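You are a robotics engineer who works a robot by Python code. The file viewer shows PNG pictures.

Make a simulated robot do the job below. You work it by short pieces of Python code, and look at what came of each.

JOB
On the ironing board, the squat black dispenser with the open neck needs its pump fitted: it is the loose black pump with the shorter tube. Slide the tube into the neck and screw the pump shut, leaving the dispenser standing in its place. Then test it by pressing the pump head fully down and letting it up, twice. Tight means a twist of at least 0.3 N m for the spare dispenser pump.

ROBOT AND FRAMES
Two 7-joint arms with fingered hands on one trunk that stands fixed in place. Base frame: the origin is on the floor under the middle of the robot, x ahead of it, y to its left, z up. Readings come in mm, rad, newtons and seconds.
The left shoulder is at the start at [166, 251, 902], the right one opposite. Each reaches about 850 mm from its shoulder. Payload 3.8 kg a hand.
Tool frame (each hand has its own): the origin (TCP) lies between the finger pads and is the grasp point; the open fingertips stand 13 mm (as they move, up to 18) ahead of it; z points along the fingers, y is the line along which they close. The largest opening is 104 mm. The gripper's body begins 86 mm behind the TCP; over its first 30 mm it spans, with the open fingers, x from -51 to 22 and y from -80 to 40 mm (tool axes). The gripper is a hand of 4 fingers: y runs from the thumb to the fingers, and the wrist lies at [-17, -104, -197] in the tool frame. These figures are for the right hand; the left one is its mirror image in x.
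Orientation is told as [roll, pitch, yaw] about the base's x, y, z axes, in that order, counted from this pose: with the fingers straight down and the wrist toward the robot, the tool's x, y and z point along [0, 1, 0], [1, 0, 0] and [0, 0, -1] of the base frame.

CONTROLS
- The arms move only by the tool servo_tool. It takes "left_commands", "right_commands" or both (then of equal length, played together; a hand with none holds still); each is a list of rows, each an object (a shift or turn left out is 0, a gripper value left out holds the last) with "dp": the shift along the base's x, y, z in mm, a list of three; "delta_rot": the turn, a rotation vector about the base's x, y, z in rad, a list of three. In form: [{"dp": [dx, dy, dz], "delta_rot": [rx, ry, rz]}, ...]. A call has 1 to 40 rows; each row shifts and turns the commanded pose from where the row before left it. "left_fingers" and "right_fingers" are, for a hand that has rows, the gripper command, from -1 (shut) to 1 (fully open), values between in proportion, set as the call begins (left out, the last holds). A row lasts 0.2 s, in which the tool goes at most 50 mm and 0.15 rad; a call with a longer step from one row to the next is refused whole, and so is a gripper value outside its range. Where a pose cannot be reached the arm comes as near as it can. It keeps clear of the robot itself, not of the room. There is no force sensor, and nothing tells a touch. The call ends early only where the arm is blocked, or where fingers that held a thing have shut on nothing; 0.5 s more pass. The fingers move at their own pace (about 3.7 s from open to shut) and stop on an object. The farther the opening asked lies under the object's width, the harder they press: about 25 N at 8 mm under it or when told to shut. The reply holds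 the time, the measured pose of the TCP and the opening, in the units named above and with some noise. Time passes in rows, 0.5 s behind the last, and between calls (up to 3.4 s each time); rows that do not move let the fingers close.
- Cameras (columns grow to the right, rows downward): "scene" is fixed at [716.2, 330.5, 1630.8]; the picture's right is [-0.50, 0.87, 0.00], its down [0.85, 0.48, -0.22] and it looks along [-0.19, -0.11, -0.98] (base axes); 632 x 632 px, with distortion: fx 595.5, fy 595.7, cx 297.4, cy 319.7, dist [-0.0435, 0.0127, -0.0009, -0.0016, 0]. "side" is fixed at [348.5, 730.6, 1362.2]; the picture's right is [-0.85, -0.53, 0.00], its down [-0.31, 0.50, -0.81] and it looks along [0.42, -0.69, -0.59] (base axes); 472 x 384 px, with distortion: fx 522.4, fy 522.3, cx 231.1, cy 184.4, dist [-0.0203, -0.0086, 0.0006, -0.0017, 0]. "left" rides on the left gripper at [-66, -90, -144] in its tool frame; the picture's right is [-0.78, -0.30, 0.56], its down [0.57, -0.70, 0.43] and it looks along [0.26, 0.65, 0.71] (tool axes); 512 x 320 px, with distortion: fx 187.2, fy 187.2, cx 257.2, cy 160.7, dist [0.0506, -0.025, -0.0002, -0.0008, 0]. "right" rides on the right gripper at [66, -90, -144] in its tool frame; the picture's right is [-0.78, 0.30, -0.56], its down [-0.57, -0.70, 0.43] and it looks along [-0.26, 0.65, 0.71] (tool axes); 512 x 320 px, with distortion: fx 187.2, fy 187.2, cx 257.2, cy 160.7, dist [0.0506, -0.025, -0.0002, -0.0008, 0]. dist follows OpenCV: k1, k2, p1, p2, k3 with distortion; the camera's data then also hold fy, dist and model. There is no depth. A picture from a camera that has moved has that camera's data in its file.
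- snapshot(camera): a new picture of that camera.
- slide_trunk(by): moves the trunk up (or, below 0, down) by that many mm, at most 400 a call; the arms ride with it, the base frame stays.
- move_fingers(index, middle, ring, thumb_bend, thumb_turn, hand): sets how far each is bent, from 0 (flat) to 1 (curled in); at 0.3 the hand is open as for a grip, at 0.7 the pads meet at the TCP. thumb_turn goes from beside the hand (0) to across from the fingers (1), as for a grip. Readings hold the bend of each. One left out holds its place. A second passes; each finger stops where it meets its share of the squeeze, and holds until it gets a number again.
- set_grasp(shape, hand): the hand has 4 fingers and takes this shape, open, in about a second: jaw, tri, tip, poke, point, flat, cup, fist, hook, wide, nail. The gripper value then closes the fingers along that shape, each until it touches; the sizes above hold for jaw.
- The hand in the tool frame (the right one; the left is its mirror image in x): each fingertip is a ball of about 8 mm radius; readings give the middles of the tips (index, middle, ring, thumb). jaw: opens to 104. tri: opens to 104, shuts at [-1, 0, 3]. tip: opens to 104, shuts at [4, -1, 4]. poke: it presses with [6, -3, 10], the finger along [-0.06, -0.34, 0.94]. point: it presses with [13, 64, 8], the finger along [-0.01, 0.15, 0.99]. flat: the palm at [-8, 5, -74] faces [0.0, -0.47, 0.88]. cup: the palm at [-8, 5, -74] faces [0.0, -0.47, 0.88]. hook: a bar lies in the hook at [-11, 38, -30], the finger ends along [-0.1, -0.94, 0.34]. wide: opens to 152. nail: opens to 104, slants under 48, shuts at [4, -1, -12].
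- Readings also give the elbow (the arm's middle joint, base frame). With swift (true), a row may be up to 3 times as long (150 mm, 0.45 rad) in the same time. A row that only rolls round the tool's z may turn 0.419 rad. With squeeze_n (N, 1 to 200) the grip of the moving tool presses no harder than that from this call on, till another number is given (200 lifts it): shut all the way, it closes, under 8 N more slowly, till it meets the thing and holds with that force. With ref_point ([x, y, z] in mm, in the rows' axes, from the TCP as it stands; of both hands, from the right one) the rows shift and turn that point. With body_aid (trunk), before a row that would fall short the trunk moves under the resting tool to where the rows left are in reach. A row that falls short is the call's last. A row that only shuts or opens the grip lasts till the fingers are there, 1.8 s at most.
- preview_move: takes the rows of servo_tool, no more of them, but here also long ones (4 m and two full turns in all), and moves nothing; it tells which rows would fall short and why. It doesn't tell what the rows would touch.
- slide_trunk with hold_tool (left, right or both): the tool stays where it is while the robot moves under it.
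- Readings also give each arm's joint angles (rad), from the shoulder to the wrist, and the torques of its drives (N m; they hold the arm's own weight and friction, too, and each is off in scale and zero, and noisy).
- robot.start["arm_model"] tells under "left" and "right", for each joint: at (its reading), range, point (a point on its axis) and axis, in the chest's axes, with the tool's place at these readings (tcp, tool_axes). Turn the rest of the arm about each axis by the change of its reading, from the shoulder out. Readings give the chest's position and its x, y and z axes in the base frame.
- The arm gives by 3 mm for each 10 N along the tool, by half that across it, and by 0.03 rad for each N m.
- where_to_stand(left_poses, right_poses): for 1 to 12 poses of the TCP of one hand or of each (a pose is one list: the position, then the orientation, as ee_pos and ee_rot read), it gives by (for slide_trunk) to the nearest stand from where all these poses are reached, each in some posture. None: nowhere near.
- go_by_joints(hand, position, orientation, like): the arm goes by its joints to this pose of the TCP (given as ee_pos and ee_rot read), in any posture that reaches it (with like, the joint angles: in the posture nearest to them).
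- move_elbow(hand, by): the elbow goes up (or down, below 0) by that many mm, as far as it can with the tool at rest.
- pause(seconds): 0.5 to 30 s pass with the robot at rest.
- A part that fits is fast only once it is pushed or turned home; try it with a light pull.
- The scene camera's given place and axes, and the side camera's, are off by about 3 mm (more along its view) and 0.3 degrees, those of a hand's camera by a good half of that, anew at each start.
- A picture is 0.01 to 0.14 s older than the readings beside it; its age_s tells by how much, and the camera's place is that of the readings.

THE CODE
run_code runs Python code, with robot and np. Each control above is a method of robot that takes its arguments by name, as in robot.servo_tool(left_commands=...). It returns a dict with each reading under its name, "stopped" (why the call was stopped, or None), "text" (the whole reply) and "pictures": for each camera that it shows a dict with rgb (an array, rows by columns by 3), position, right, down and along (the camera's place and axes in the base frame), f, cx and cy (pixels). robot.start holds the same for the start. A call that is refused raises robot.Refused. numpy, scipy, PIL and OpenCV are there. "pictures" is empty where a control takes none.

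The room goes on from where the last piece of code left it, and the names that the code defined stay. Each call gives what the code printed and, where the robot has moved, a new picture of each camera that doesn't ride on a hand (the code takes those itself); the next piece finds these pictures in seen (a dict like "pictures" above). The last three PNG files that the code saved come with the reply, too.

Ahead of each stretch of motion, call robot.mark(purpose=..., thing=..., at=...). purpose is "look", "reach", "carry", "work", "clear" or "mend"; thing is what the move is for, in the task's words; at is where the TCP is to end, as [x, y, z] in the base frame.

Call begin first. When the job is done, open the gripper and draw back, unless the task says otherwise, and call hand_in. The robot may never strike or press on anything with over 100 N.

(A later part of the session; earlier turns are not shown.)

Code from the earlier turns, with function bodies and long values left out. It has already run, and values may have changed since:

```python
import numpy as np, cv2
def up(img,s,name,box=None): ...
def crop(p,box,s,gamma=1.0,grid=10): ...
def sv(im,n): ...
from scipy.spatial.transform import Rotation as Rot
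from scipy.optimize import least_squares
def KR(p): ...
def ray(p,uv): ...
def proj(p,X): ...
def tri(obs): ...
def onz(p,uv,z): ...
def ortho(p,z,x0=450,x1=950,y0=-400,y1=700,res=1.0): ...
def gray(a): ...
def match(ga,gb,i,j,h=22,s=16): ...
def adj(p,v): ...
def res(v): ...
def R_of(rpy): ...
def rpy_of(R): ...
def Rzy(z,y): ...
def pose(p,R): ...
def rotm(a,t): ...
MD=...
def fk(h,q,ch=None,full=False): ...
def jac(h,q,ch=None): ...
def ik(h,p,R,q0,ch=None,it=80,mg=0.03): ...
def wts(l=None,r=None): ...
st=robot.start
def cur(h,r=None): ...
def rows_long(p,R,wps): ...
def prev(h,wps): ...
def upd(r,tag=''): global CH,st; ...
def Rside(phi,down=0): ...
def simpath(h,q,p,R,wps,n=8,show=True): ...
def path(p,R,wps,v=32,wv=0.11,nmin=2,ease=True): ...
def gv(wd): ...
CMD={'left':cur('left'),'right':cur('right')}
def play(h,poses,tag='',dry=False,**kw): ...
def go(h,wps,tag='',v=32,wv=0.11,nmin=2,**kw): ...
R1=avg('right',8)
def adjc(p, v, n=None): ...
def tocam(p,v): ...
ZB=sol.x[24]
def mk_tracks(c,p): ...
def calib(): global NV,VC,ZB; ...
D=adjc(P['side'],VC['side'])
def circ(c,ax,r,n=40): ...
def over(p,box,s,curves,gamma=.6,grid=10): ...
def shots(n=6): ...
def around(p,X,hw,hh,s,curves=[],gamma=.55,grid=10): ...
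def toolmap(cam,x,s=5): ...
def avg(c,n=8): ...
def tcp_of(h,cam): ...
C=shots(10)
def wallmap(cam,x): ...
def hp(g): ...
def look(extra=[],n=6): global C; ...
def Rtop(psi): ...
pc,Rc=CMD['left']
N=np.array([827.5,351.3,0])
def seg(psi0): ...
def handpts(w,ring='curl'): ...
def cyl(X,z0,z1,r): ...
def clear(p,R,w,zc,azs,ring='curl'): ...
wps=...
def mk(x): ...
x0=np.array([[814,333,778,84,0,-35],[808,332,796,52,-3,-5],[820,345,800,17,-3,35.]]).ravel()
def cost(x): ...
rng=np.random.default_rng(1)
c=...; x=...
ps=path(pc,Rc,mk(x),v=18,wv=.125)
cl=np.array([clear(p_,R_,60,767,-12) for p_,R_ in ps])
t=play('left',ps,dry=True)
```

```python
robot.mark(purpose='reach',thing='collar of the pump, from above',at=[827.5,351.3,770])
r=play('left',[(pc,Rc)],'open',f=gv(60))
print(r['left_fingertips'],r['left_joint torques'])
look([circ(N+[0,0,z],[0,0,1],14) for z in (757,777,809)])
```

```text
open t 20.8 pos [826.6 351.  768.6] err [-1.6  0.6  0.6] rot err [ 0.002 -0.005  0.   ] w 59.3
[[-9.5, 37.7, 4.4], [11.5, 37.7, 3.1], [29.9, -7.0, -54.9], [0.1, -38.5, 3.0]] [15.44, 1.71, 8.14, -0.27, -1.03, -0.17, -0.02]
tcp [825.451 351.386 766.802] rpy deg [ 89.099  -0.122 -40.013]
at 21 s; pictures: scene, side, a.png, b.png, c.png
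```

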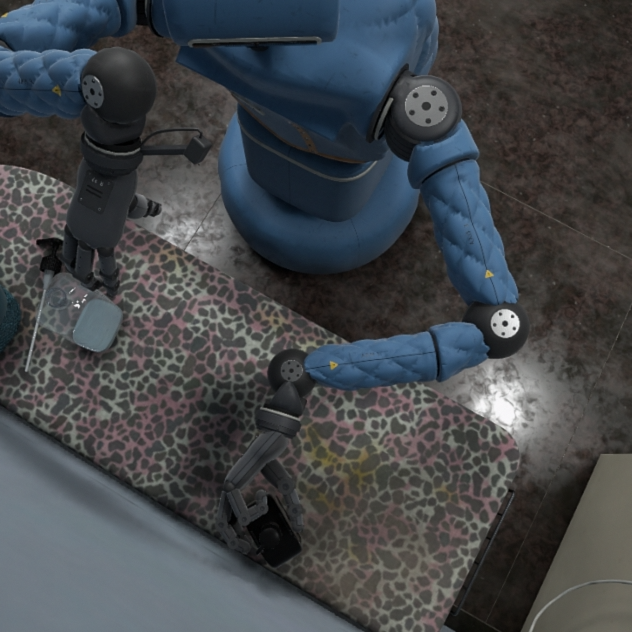

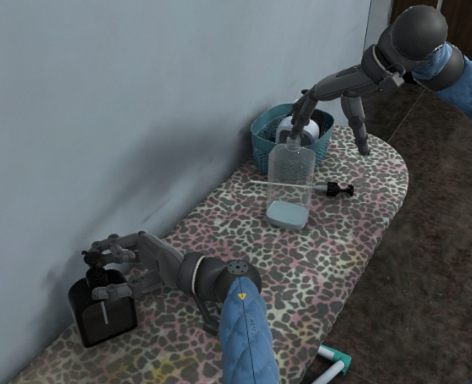

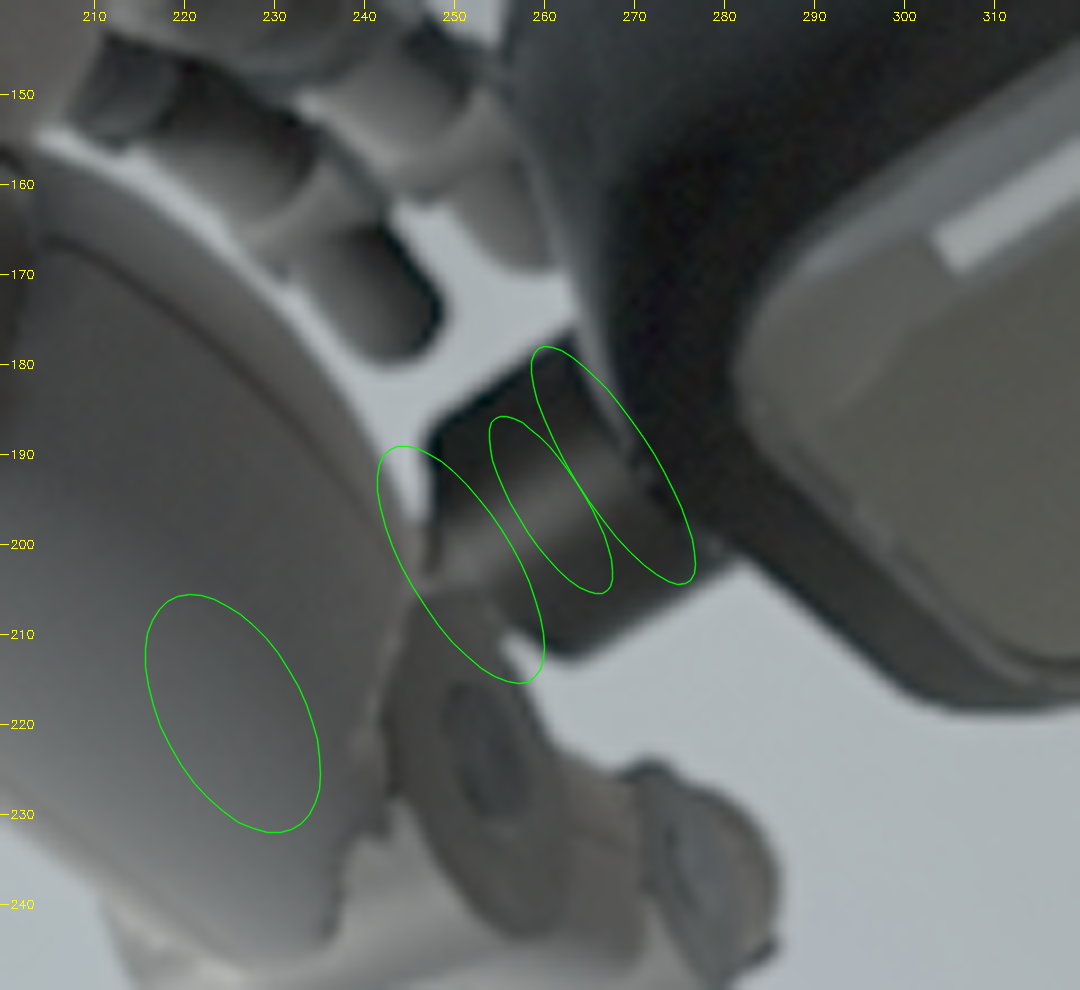

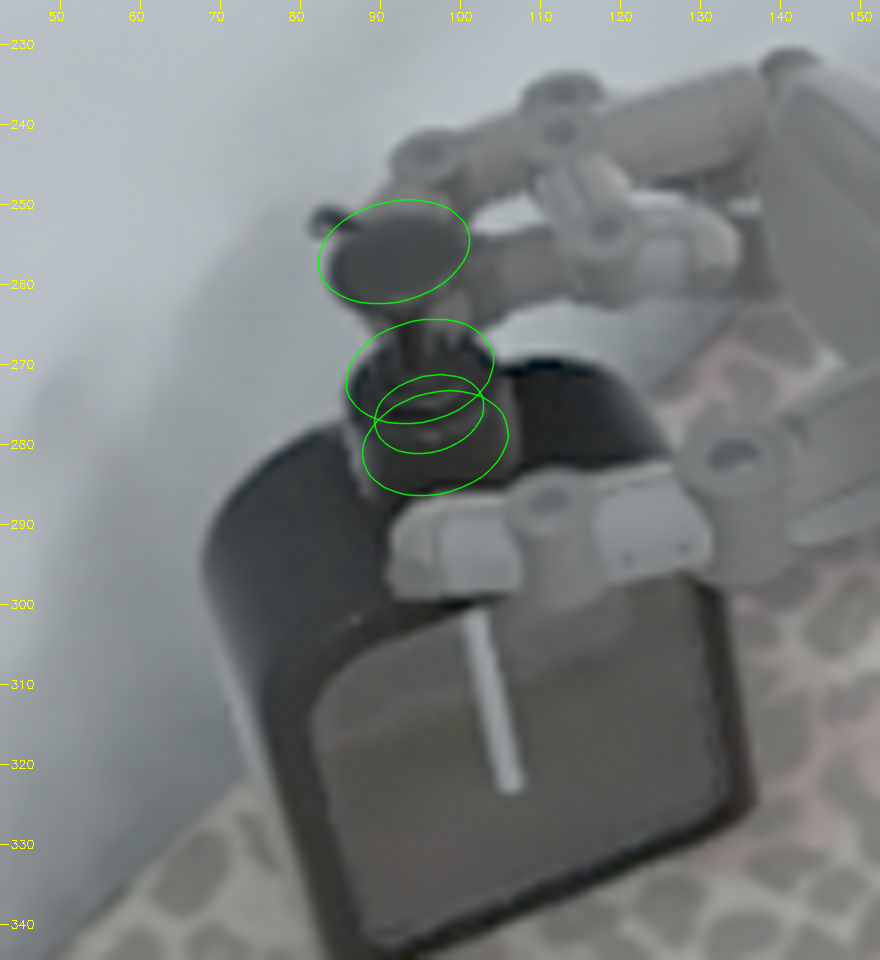

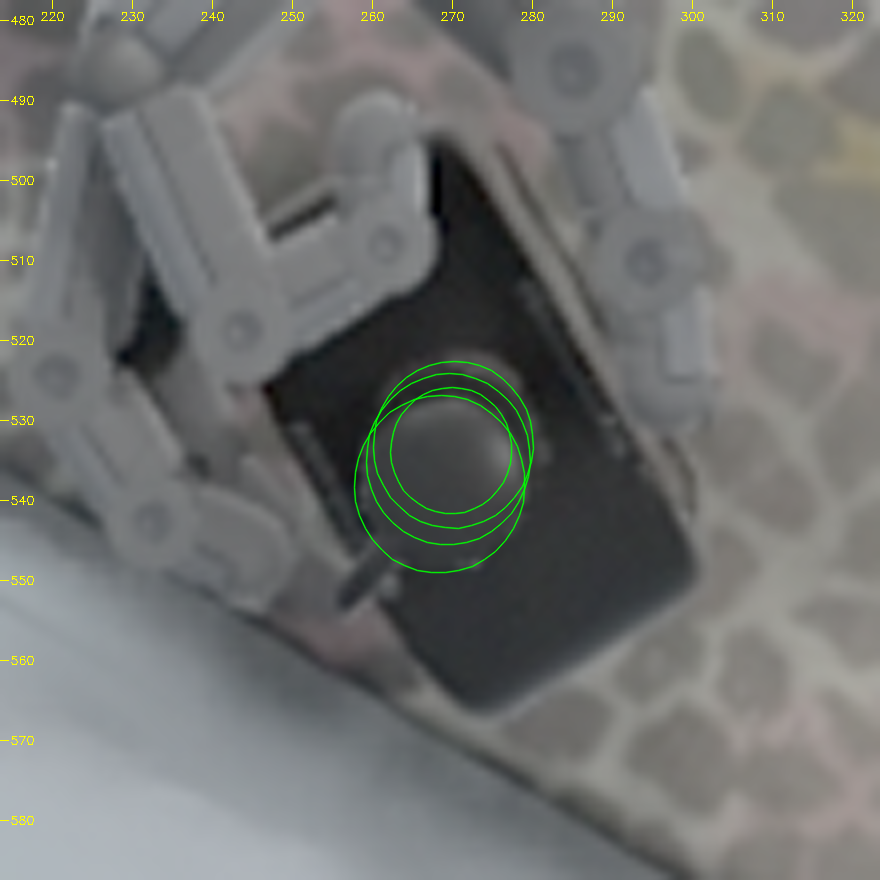

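```python
Cseat=C
N=np.array([827.0,351.3,0])
def top(psi,z,dx=0,dy=0):
    R=Rtop(psi);return (N+[0,0,z]-R@np.array([0.7-dx,1.2-dy,0]),R)
wps=mk(x)[:-1]+[top(75,766)]
ps=path(pc,Rc,wps,v=18,wv=.125)
cl=np.array([clear(p_,R_,60,761.5,-10) for p_,R_ in ps]);print(len(ps),cl.min(0))
t=play('left',ps,dry=True);print(t)
if t.startswith('every') and cl.min()>6:
    r=play('left',ps,'regrip');print(r['text'])
    look([circ(N+[0,0,z],[0,0,1],14) for z in (751,771,804)])
```

```text
24 [14.7  8.5 14.7  9.  11.4]
every row is in reach
left fingertips at the last pose, as now bent (base frame): [[846.0, 383.0, 762.0], [826.0, 390.0, 763.0], [796.0, 351.0, 821.0], [817.0, 312.0, 763.0]]
regrip t 26.0 pos [827.9 350.5 765.2] err [ 0.534  0.54  -0.8  ] rot err [-0.001  0.004 -0.001] w 59.4
clock: 26.0
left_ee_pos: [827.9, 350.5, 765.2]
left_ee_rot: [0.004, 0.002, 1.308]
left_width: 59.4
left_shape: tri
left_bend: [0.47, 0.47, 0.95, 0.47, 0.99]
left_fingertips: [[-9.5, 37.7, 4.4], [11.5, 37.7, 3.1], [30.0, -6.9, -54.6], [0.1, -38.5, 3.0]]
left_joint angles: [2.037, 0.29, -0.843, 0.775, 0.284, -1.972, 1.339]
left_joint torques: [20.12, 1.18, 3.34, 2.4, -0.74, 0.15, -0.07]
left_elbow: [510.8, 320.1, 851.1]
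right_ee_pos: [597.3, 14.0, 913.6]
right_ee_rot: [-0.003, 0.003, 0.0]
right_width: 103.7
right_shape: jaw
right_bend: [0.3, 0.3, 0.3, 0.3, 0.98]
right_fingertips: [[12.6, 58.8, 3.3], [-11.7, 60.4, 3.6], [-35.0, 60.1, -0.1], [0.3, -60.4, 0.5]]
right_joint angles: [2.428, 0.119, -1.086, 1.623, 1.281, -2.021, 1.367]
right_joint torques: [13.16, 1.73, 6.29, -1.76, -0.71, 0.02, 0.0]
right_elbow: [492.8, -262.0, 969.0]
left joints allow a turn about the tool's z of: [2.094, -0.175]
trunk travel left (down, up): [0.0, 756.0]
chest position: [183.8, 1.5, 848.0]
chest axes: [[0.8778, -0.0003, -0.4791], [0.0, 1.0, -0.0007], [0.4791, 0.0006, 0.8778]]
tcp [827.655 349.737 766.162] rpy deg [ 0.228  0.151 74.844]
at 26 s; pictures: scene, side, a.png, b.png, c.png
```

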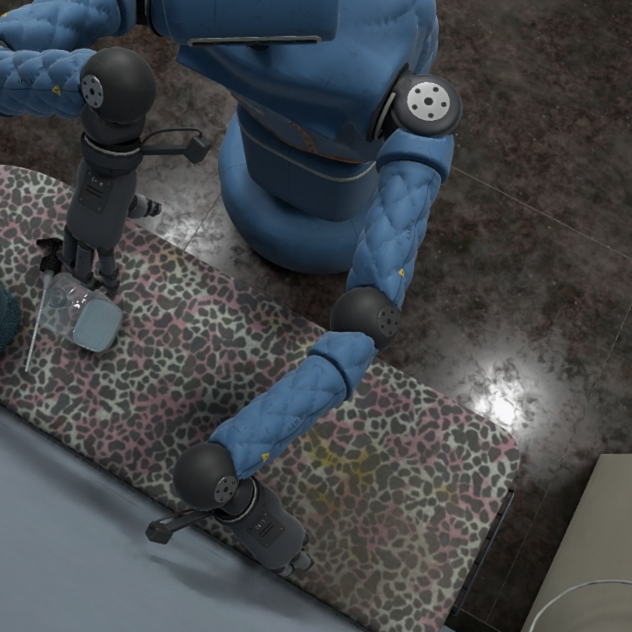

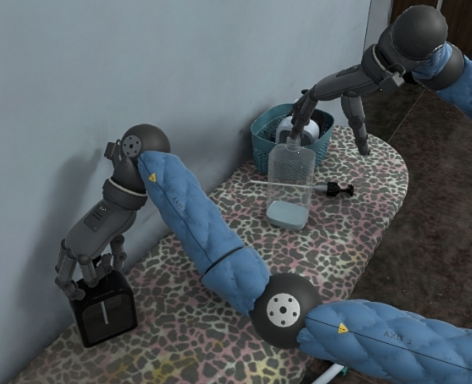

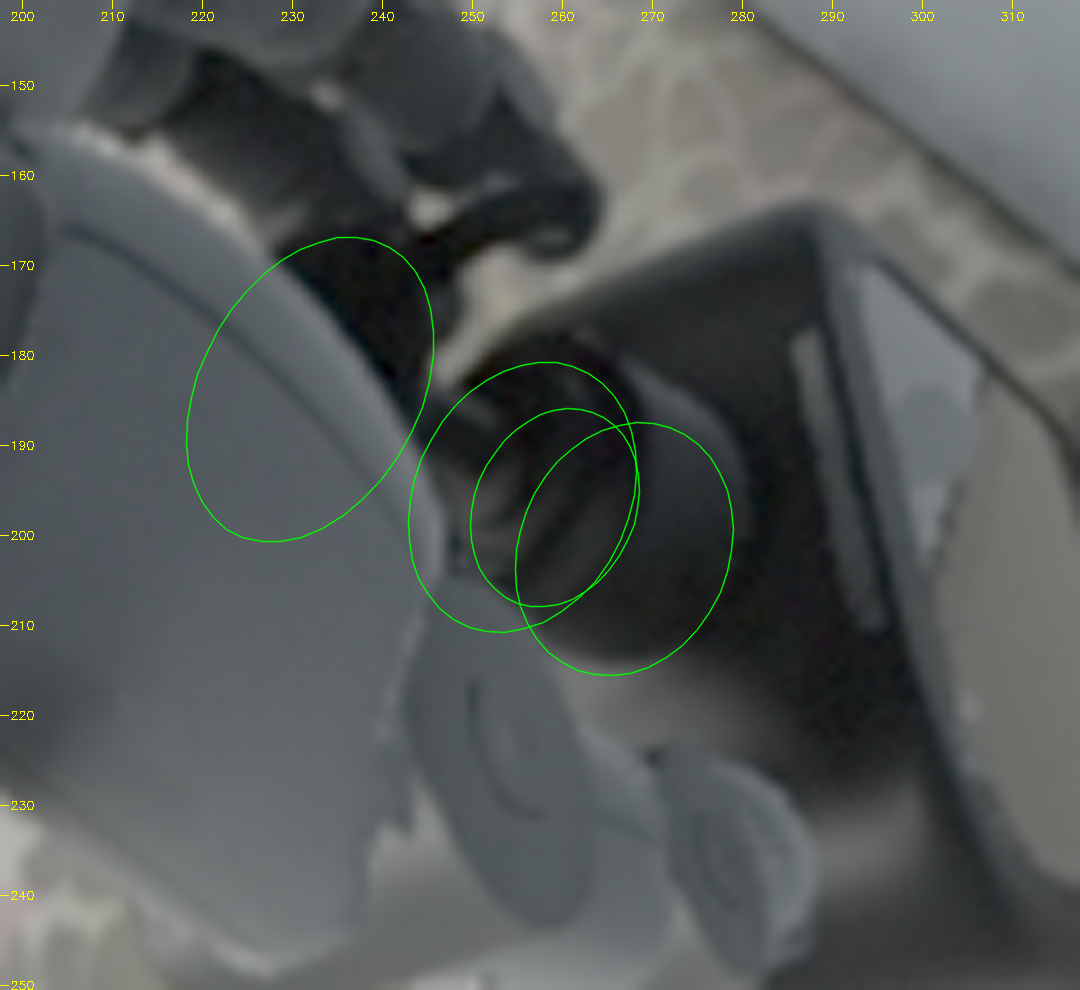

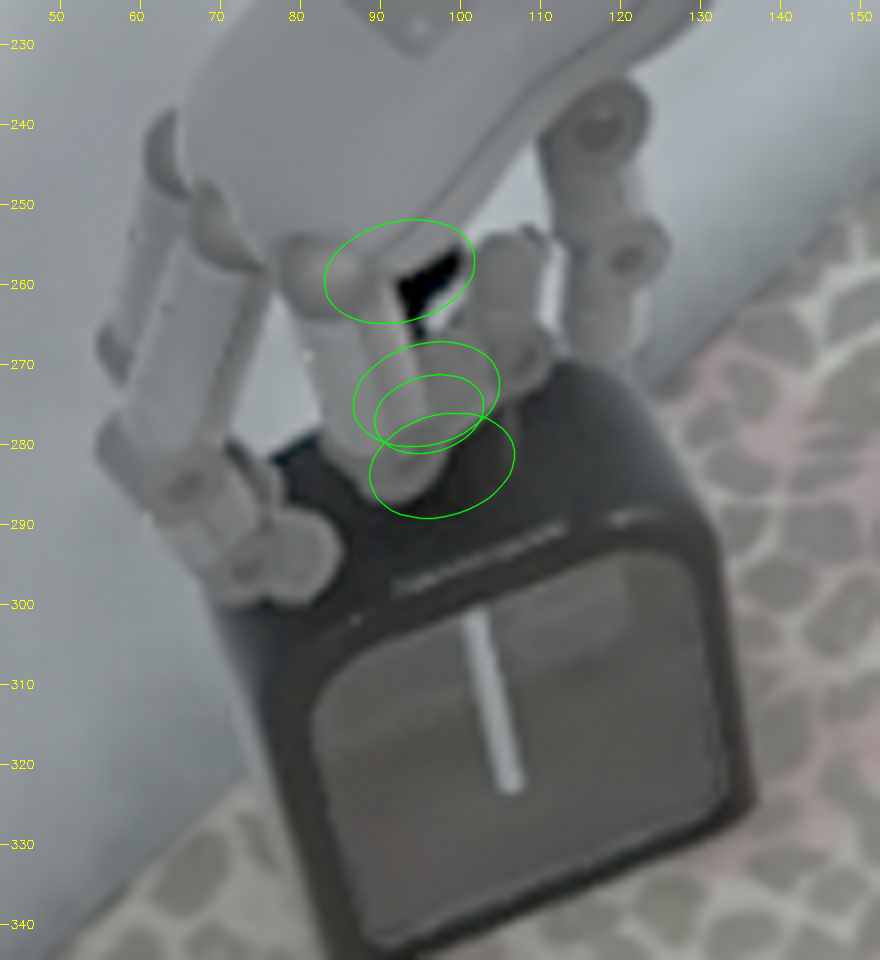

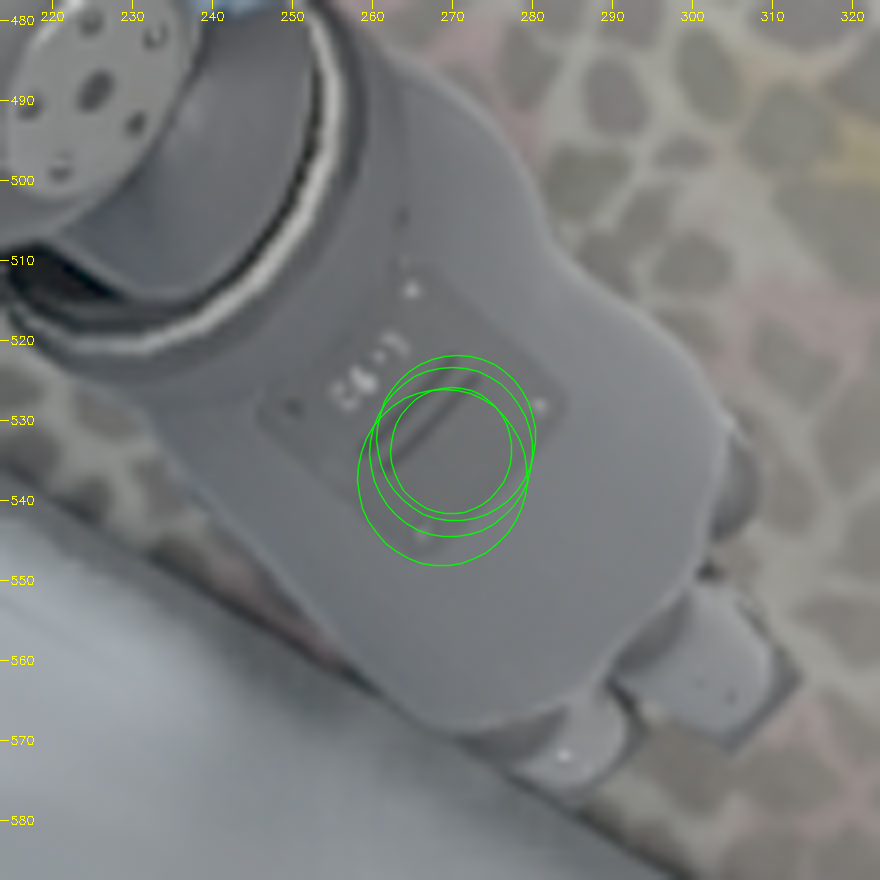

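```python
from scipy.ndimage import map_coordinates, gaussian_filter
uu=np.array([.497,.868,0]);ww=np.array([.868,-.497,0])
def disp_pose(Cn,quiet=False):
    # photometric fit of the dispenser's front face (side camera) and end face (right camera) against the start
    U,Z=np.meshgrid(np.arange(-47,47.1,1.),np.arange(640,700,1.));m=(np.abs(U)>34)|(Z<653)
    X1=U[m][:,None]*uu-23.5*ww+np.outer(Z[m],[0,0,1])
    Wd,Z=np.meshgrid(np.arange(-25,25.1,1.),np.arange(640,690,1.));X2=Wd.ravel()[:,None]*ww-45*uu+np.outer(Z.ravel(),[0,0,1])
    sets=[(D,Cn['side'],X1)]
    if np.linalg.norm(Cn['right']['raw'][0]-R1['position'])<8: pass
    def smp(cam,X,g):
        uv=proj(cam,X);v=map_coordinates(g,[uv[:,1],uv[:,0]],order=1);return (v-v.mean())/v.std()
    v=np.zeros(3)
    for sg in (2.5,1,.5):
        f=lambda c:gaussian_filter(np.log(np.minimum(c['f32'].mean(2),60)+8),sg)
        pre=[(smp(a_,N+X,f(a_)),b_,f(b_),X) for a_,b_,X in sets]
        so=least_squares(lambda v:np.concatenate([smp(b_,N+[v[0],v[1],0]+X@rotm([0,0,1],np.radians(v[2])).T,g)-t for t,b_,g,X in pre]),v,diff_step=None,x_scale=1);v=so.x
    if not quiet: print('dispenser dx dy dyaw',v,'fit',round(np.std(so.fun),2))
    return v
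def stroke(a0,a1,z0,z1,step=8):
    n=max(2,int(np.ceil(abs(a1-a0)/step))+1);w=np.ones(n);
    if n>3: w[[0,-1]]=.5
    s=np.cumsum(w)/w.sum();return [top(a0+(a1-a0)*k,z0+(z1-z0)*k) for k in s]
def rep(): print(' tips',st['left_fingertips'],'\n tq',st['left_joint torques'],'q',st['left_joint angles'])
disp_pose(C)
robot.mark(purpose='work',thing='screw the pump shut',at=[827,351,764])
r=play('left',[top(75,766)],'grip',f=-1,squeeze_n=18);rep()
r=play('left',stroke(75,20,766,763.5),'turn1a');rep()
look([circ(N+[0,0,z],[0,0,1],14) for z in (751,771,804)]);disp_pose(C)
```

```text
dispenser dx dy dyaw [0.052 0.01  0.043] fit 0.1
grip t 29.3 pos [826.4 352.  766.4] err [-0.966  2.04   0.4  ] rot err [ 0.     0.005 -0.004] w 23.2
 tips [[-8.8, 18.8, 4.2], [10.7, 17.0, 3.8], [29.8, -5.4, -64.0], [0.0, -19.8, 2.7]] 
 tq [20.57, 0.55, 3.59, 2.16, -0.72, 0.14, -0.05] q [2.032, 0.295, -0.843, 0.789, 0.284, -1.977, 1.34]
turn1a t 31.2 pos [824.8 350.5 765.2] err [-1.312  0.268  1.7  ] rot err [ 0.007 -0.006 -0.001] w 22.9
 tips [[-8.6, 20.6, 3.6], [10.7, 17.0, 3.8], [29.8, -5.4, -64.0], [-1.1, -19.6, 2.7]] 
 tq [16.13, 1.78, 4.66, 1.79, -0.1, 0.31, -0.1] q [1.866, 0.585, -0.731, 1.244, 0.656, -1.67, 0.623]
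tcp [824.049 350.518 765.618] rpy deg [ 0.295 -0.286 20.02 ]
dispenser dx dy dyaw [ -5.106  -1.621 -37.27 ] fit 0.7
at 31 s; pictures: scene, side, a.png, b.png, c.png
```

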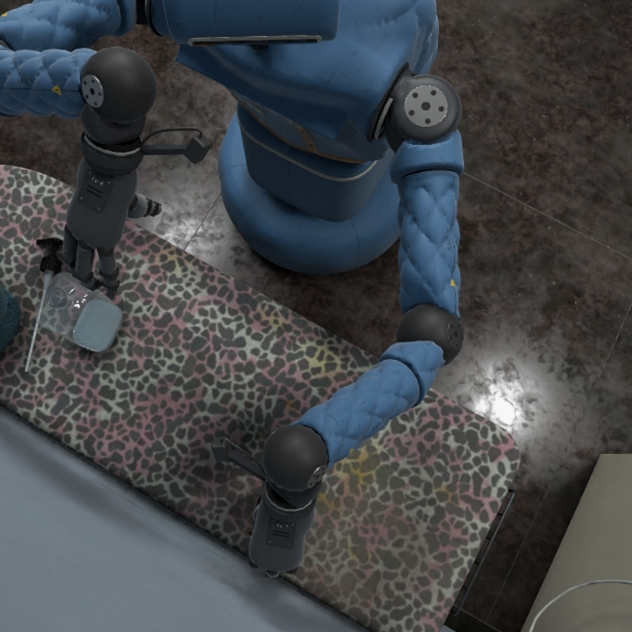

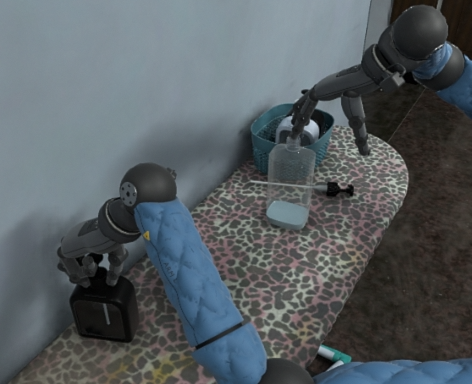

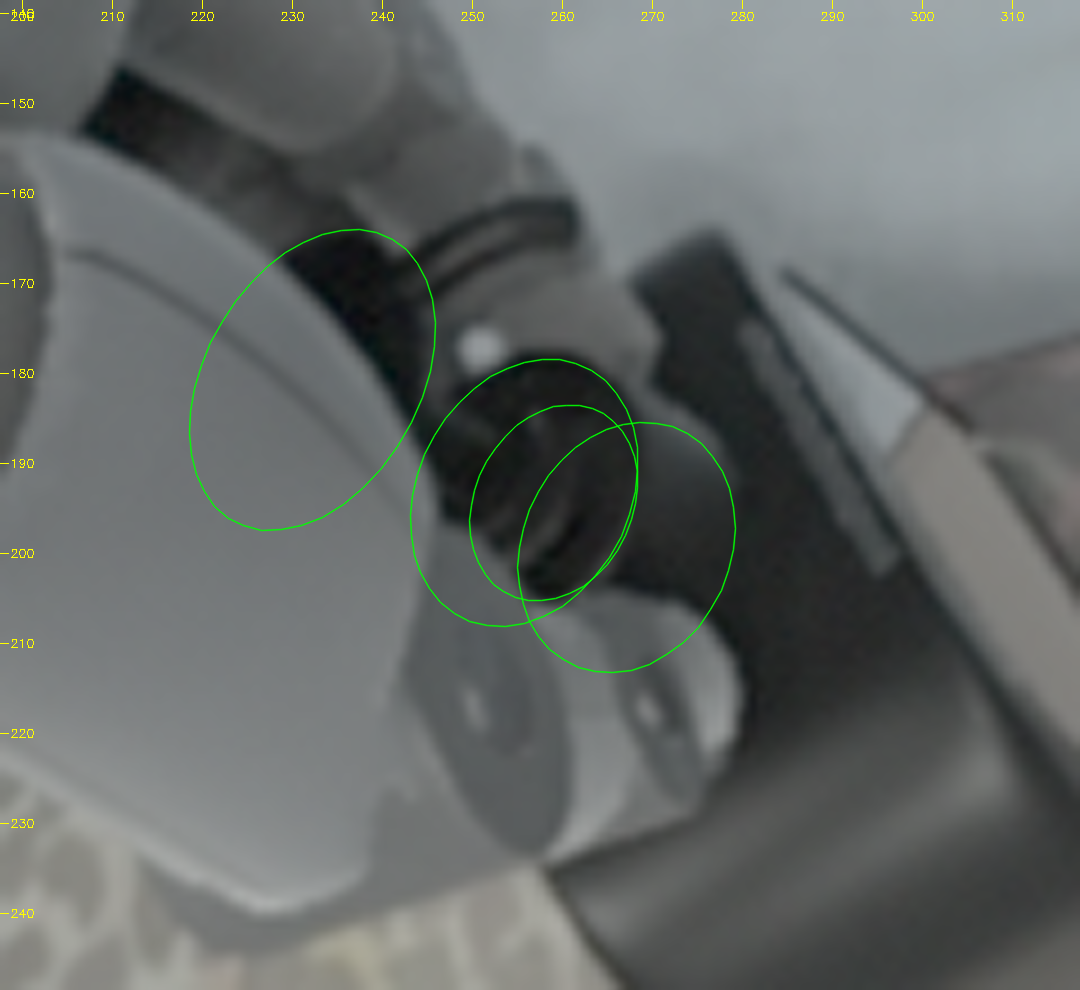

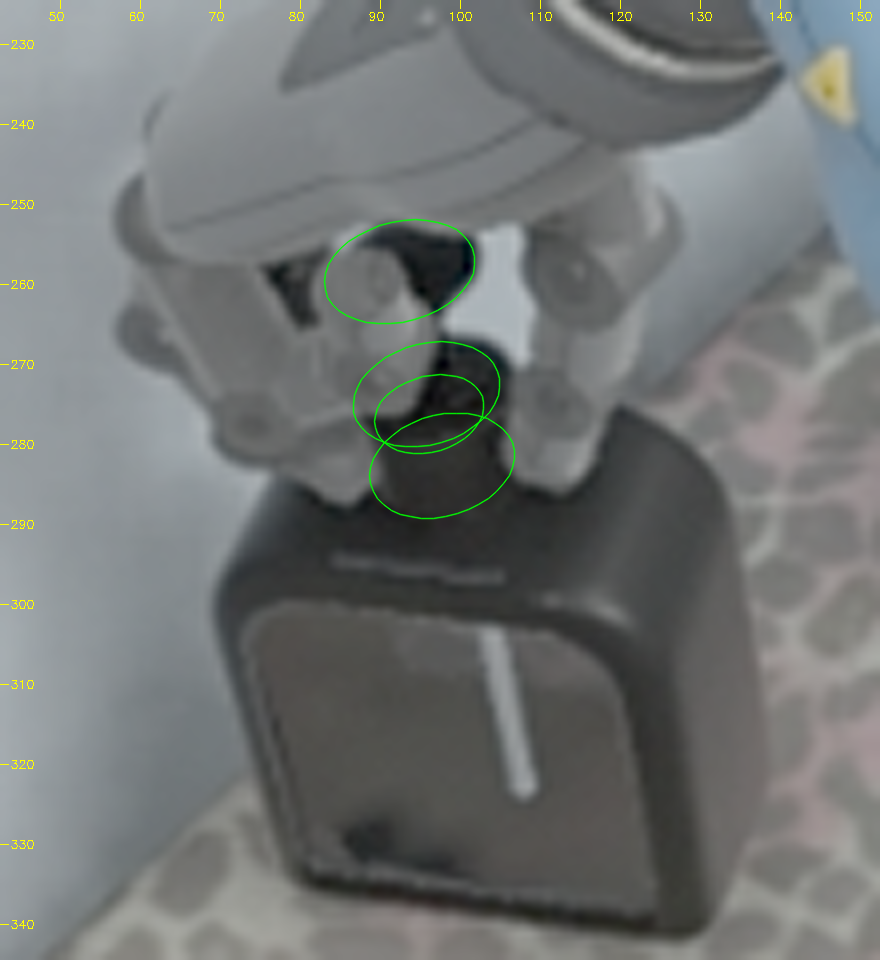

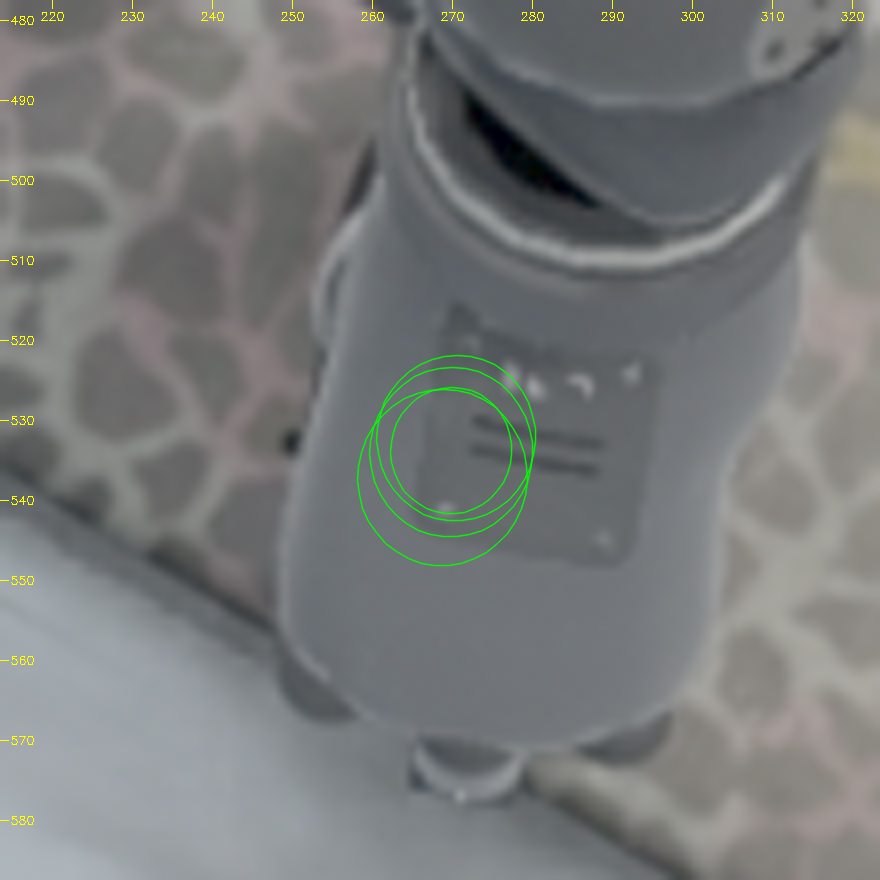

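```python
def edge_angle(cam,v0,show=False):
    # bottom edge of the front face, found on the board plane
    th=v0[2];g=cam['f32'].mean(2)
    for it in range(3):
        Rz=rotm([0,0,1],np.radians(th));u_=Rz@uu;w_=Rz@ww;us=np.arange(-36,37,2.);ws=np.arange(-36,-14,.25);e=[]
        for a_ in us:
            uv=proj(cam,N0+[v0[0],v0[1],ZB]+a_*u_+np.outer(ws,w_));pr=map_coordinates(g,[uv[:,1],uv[:,0]],order=1)
            k=np.where(pr<22)[0];e.append(ws[k[0]] if len(k) else np.nan)
        e=np.array(e);m=np.isfinite(e);cf=np.polyfit(us[m],e[m],1);th-=np.degrees(np.arctan(cf[0]))
    return round(th,1),round(cf[1],1),round(np.std(e[m]-np.polyval(cf,us[m])),2)
N0=N.copy()
print(edge_angle(D,[0,0,0]),edge_angle(C['side'],[0,0,-37]))
qR=np.array(st['right_joint angles']);print('model bias',cur('right')[0]-fk('right',qR)[0],cur('left')[0]-fk('left',st['left_joint angles'])[0])
def Rhold(azz,down,roll=0):
    f=np.radians(azz);d=np.radians(down);R=Rzy([np.cos(f)*np.cos(d),np.sin(f)*np.cos(d),-np.sin(d)],[np.sin(f),-np.cos(f),0]);return rotm(R[:,2],np.radians(roll))@R
def hold_pose(shift,azz,down,ut=-36,z=710):
    R=Rhold(azz,down);th=N0+[0,0,z]-shift*np.array([.707,.707,0])+ut*uu-31.5*ww
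    return th-R@np.array([0,-9,3.]),R
for shift in (0,4,8,12):
  for azz,down in ((70,5),(70,12),(62,12),(68,20)):
    ph,Rh=hold_pose(shift,azz,down)
    wps=[(np.array([680,180,820.]),R_of(np.radians([45,0,-10]))),(ph-Rh[:,2]*50,Rh),(ph,Rh)]
    print(shift,azz,down,ph,go('right',wps,dry=True).split('\n')[0][:170])
print(CMD['right'][0],cur('right')[0])
```

```text
(np.float64(0.7), np.float64(-23.1), np.float64(0.28)) (np.float64(-37.7), np.float64(-23.7), np.float64(0.27))
model bias [ 5.004  1.395 -5.386] [ 4.592  1.801 -6.292]
0 70 5 [789.201 329.821 710.261] right hand would fall short: row 17, 18 (row 17: joint 2, 7 at its end (1 is at the shoulder); short by 9.0 mm and 0.0 rad; no clear posture reaches the last pose from he
0 70 12 [789.22  329.872 710.624] right hand would fall short: row 16, 17 (row 16: joint 2 at its end (1 is at the shoulder); short by 6.0 mm and 0.0 rad; no clear posture reaches the last pose from here;
0 62 12 [788.335 328.891 710.624] right hand would fall short: row 16, 17 (row 16: joint 2, 7 at its end (1 is at the shoulder); short by 18.0 mm and 0.0 rad; no clear posture reaches the last pose from h
0 68 20 [789.055 329.722 711.026] right hand would fall short: row 16, 17 (row 16: joint 2 at its end (1 is at the shoulder); short by 12.0 mm and 0.0 rad; no clear posture reaches the last pose from here
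4 70 5 [786.373 326.993 710.261] right hand would fall short: row 17, 18 (row 17: joint 2, 7 at its end (1 is at the shoulder); short by 6.0 mm and 0.0 rad; no clear posture reaches the last pose from he
4 70 12 [786.392 327.044 710.624] right hand would fall short: row 16, 17 (row 16: joint 2 at its end (1 is at the shoulder); short by 3.0 mm and 0.0 rad; no clear posture reaches the last pose from here;
4 62 12 [785.507 326.063 710.624] right hand would fall short: row 16, 17 (row 16: joint 2, 7 at its end (1 is at the shoulder); short by 14.0 mm and 0.0 rad; no clear posture reaches the last pose from h
4 68 20 [786.227 326.894 711.026] right hand would fall short: row 16, 17 (row 16: joint 2 at its end (1 is at the shoulder); short by 9.0 mm and 0.0 rad; no clear posture reaches the last pose from here;
8 70 5 [783.545 324.165 710.261] right hand would fall short: row 18 (row 18: joint 2, 7 at its end (1 is at the shoulder); short by 14.0 mm and 0.0 rad; no clear posture reaches the last pose from here;
8 70 12 [783.564 324.216 710.624] right hand would fall short: row 17 (row 17: joint 2 at its end (1 is at the shoulder); short by 10.0 mm and 0.0 rad; no clear posture reaches the last pose from here; wi
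8 62 12 [782.679 323.235 710.624] right hand would fall short: row 16, 17 (row 16: joint 2 at its end (1 is at the shoulder); short by 11.0 mm and 0.0 rad; no clear posture reaches the last pose from here
8 68 20 [783.399 324.066 711.026] right hand would fall short: row 16 (row 16: joint 2 at its end (1 is at the shoulder); short by 12.0 mm and 0.0 rad; no clear posture reaches the last pose from here; wi
12 70 5 [780.717 321.337 710.261] right hand would fall short: row 18 (row 18: joint 2, 7 at its end (1 is at the shoulder); short by 10.0 mm and 0.0 rad; no clear posture reaches the last pose from here;
12 70 12 [780.736 321.388 710.624] right hand would fall short: row 17 (row 17: joint 2 at its end (1 is at the shoulder); short by 6.0 mm and 0.0 rad; no clear posture reaches the last pose from here; wit
12 62 12 [779.851 320.407 710.624] right hand would fall short: row 16, 17 (row 16: joint 2 at its end (1 is at the shoulder); short by 7.0 mm and 0.0 rad; no clear posture reaches the last pose from here;
12 68 20 [780.571 321.238 711.026] right hand would fall short: row 16 (row 16: joint 2 at its end (1 is at the shoulder); short by 11.0 mm and 0.0 rad; no clear posture reaches the last pose from here; wi
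[596.7  15.8 915.3] [597.2  14.2 913.6]
at 31 s; pictures: scene, side
```

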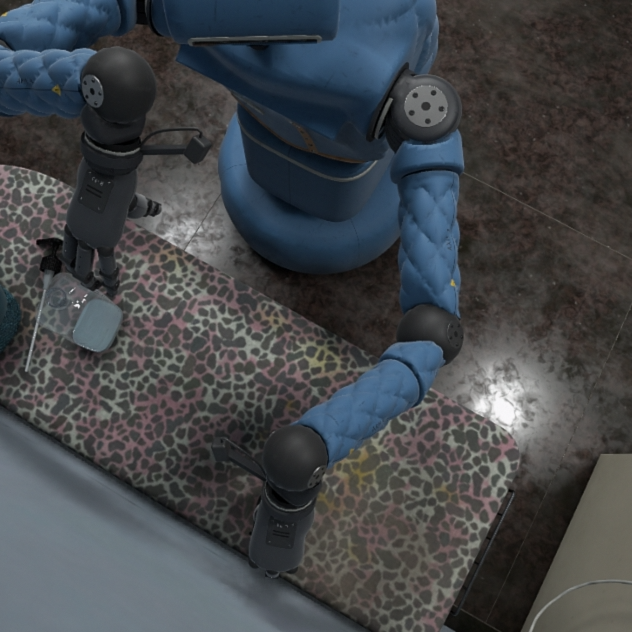

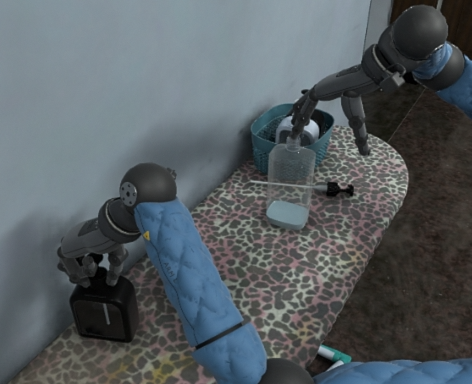

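```python
def maxreach(R,target,tip,mg=0.02):
    # shift of the dispenser toward the robot needed for this tip to be at the target
    best=None
    for q5 in (-1.5,0,1.5):
        def f(v):
            p,T=fk('right',v[:7]);return np.r_[(p+T@tip-(target-v[7]*np.array([.55,.835,0])))/10,20*Rot.from_matrix(R@T.T).as_rotvec(),.002*(v[7]+40)]
        rg=MD['right']['rg'];so=least_squares(f,[1.85,-.35,-1.57,.55,q5,.1,0,0],bounds=(np.r_[rg[:,0]+mg,-50],np.r_[rg[:,1]-mg,80]))
        if best is None or so.cost<best.cost-1e-7: best=so
    return best.x
tg=N0+[0,0,712]-36*uu-31.5*ww
for azz in (65,70,75,80,85,90):
    for down in (5,10):
        print(azz,down,maxreach(Rhold(azz,down),tg,np.array([0,-9,3.])))
import re
def ok(h,wps): return go(h,wps,dry=True).split('\n')[0]
for azz in (72,78,84,90):
  for down in (8,13):
    R=Rhold(azz,down)
    for sft in range(0,30,2):
        ph=tg-sft*np.array([.55,.835,0])-R@[0,-9,3]
        t=ok('right',[(np.array([680,180,820.]),R_of(np.radians([45,0,-5]))),(ph-uu*50,R),(ph,R)])
        if t.startswith('every'): break
    print(azz,down,sft,ph,t[:120])
```

```text
65 5 [ 1.748 -0.381 -1.571  0.848  2.834  0.756  0.025 34.246]
65 10 [ 1.765 -0.381 -1.528  0.864 -0.177 -0.767  2.982 32.944]
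70 5 [ 1.761 -0.381 -1.571  0.787  2.815  0.61   0.052 26.903]
70 10 [ 1.783 -0.381 -1.538  0.802 -0.159 -0.621  2.982 25.371]
75 5 [ 1.772 -0.381 -1.571  0.725  2.775  0.464  0.097 22.339]
75 10 [ 1.8   -0.381 -1.549  0.74  -0.143 -0.473  2.982 20.595]
80 5 [ 1.782 -0.381 -1.571  0.663  2.69   0.319  0.186 20.639]
80 10 [ 1.815 -0.381 -1.56   0.677 -0.132 -0.325  2.982 18.693]
85 5 [ 1.791 -0.381 -1.571  0.599  2.457  0.18   0.42  21.849]
85 10 [ 1.826 -0.381 -1.569  0.613 -0.125 -0.176  2.982 19.702]
90 5 [ 1.799 -0.381 -1.571  0.536 -1.656 -0.091 -1.748 25.968]
90 10 [ 1.835 -0.381 -1.572  0.55  -0.09  -0.026  2.945 23.623]
72 8 14 [781.707 318.411 712.418] every row is in reach
72 13 12 [782.822 320.126 712.675] every row is in reach
78 8 10 [784.452 322.58  712.418] every row is in reach
78 13 10 [784.462 322.627 712.675] every row is in reach
84 8 12 [783.806 321.792 712.418] every row is in reach
84 13 10 [784.911 323.51  712.675] every row is in reach
90 8 16 [781.966 319.377 712.418] every row is in reach
90 13 16 [781.966 319.424 712.675] every row is in reach
at 31 s; pictures: scene, side
```

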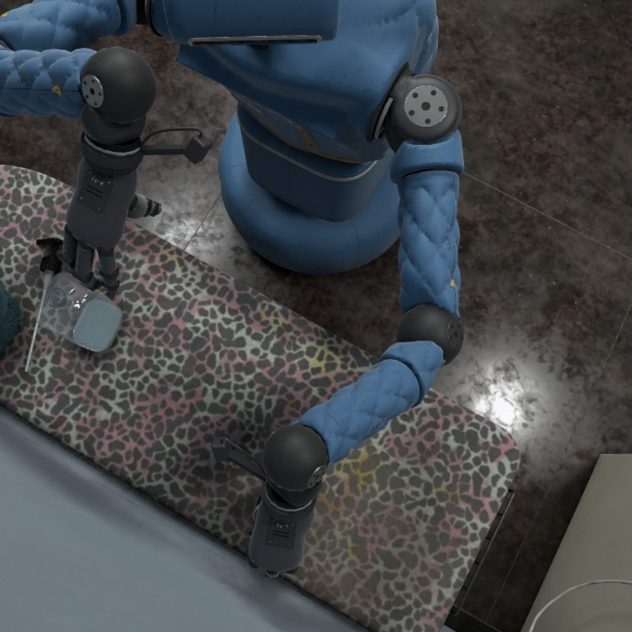

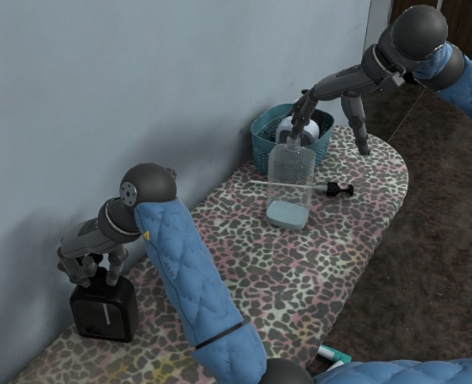

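```python
def play2(pl,pr,tag='',dry=False,**kw):
    n=max(len(pl),len(pr));pl=pl+[pl[-1]]*(n-len(pl));pr=pr+[pr[-1]]*(n-len(pr))
    a_=dict(left_commands=rows_long(*CMD['left'],pl),right_commands=rows_long(*CMD['right'],pr))
    if dry: return robot.preview_move(**a_)['text']
    r=upd(robot.servo_tool(**a_,**kw),tag)
    for h,pp in(('left',pl),('right',pr)):
        CMD[h]=(np.array(pp[-1][0]),pp[-1][1]);p,R=cur(h)
        print(tag,h,'t',r['clock'],'pos',p,'err',p-CMD[h][0],'rot err',Rot.from_matrix(R@CMD[h][1].T).as_rotvec(),'w',r[h+'_width'])
    return r
sh=-17*np.array([.55,.835,0])
pl=[top(20,766)]
for k in np.cumsum([.5]+[1]*9+[.5])/10:
    p_,R_=top(20+41*k,766);pl.append((p_+sh*k,R_))
Rh=Rhold(74,11);ph=N0+sh+[0,0,711]-33.5*uu-31.5*ww-Rh@[0,-16,3];print(ph)
pr=path(*CMD['right'],[(np.array([675,170,822.]),R_of(np.radians([45,0,-5]))),(ph-uu*50+[0,0,4],Rh)],v=32,wv=.115)
t=play2(pl,pr,dry=True);print(t,len(pr))
print(play2(pl,pr+[(ph,Rh)],dry=True))
if t.startswith('every'):
    robot.mark(purpose='mend',thing='turn the squat black dispenser back and reach to steady it',at=[float(v) for v in pl[-1][0]])
    r=play2(pl,pr,'turnback');rep();print(r['right_joint angles'],r['right_elbow'])
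    N=N0+sh;neck=N+[0,0,765.2]
    look([circ(N+[0,0,z],[0,0,1],14) for z in (751,771,804)]);print(edge_angle(C['side'],[sh[0],sh[1],0]))
    sv(crop(C['right'],(100,60,420,320),3.5,.5,20),'c.png')
```

```text
[788.227 316.442 711.572]
every row is in reach
left fingertips at the last pose, as now bent (base frame): [[835.0, 349.0, 762.0], [816.0, 357.0, 763.0], [789.0, 346.0, 830.0], [808.0, 318.0, 763.0]]
right fingertips at the last pose, as now bent (base frame): [[821.0, 260.0, 727.0], [821.0, 257.0, 705.0], [818.0, 249.0, 682.0], [705.0, 289.0, 716.0]] 15
every row is in reach
left fingertips at the last pose, as now bent (base frame): [[835.0, 349.0, 762.0], [816.0, 357.0, 763.0], [789.0, 346.0, 830.0], [808.0, 318.0, 763.0]]
right fingertips at the last pose, as now bent (base frame): [[846.0, 304.0, 723.0], [846.0, 300.0, 701.0], [843.0, 292.0, 678.0], [730.0, 333.0, 712.0]]
turnback left t 34.7 pos [816.8 335.9 766.4] err [-0.88   0.184  0.4  ] rot err [-0.002  0.005 -0.002] w 22.9
turnback right t 34.7 pos [763.3 271.8 714.3] err [-0.077 -1.242 -1.272] rot err [ 0.002 -0.003  0.   ] w 103.8
 tips [[-8.2, 18.3, 3.3], [10.7, 17.0, 3.8], [29.8, -5.4, -64.0], [0.2, -20.6, 3.7]] 
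 tq [19.04, 1.25, 4.51, 1.73, -0.63, 0.21, -0.06] q [1.963, 0.396, -0.843, 1.061, 0.384, -1.984, 1.225]
[1.688, -0.178, -1.372, 1.14, -0.113, -0.663, 2.709] [486.0, -163.4, 731.0]
tcp [817.261 334.693 767.106] rpy deg [ 0.419  0.265 61.014]
(np.float64(2.4), np.float64(-24.7), np.float64(0.19))
at 35 s; pictures: scene, side, a.png, b.png, c.png
```

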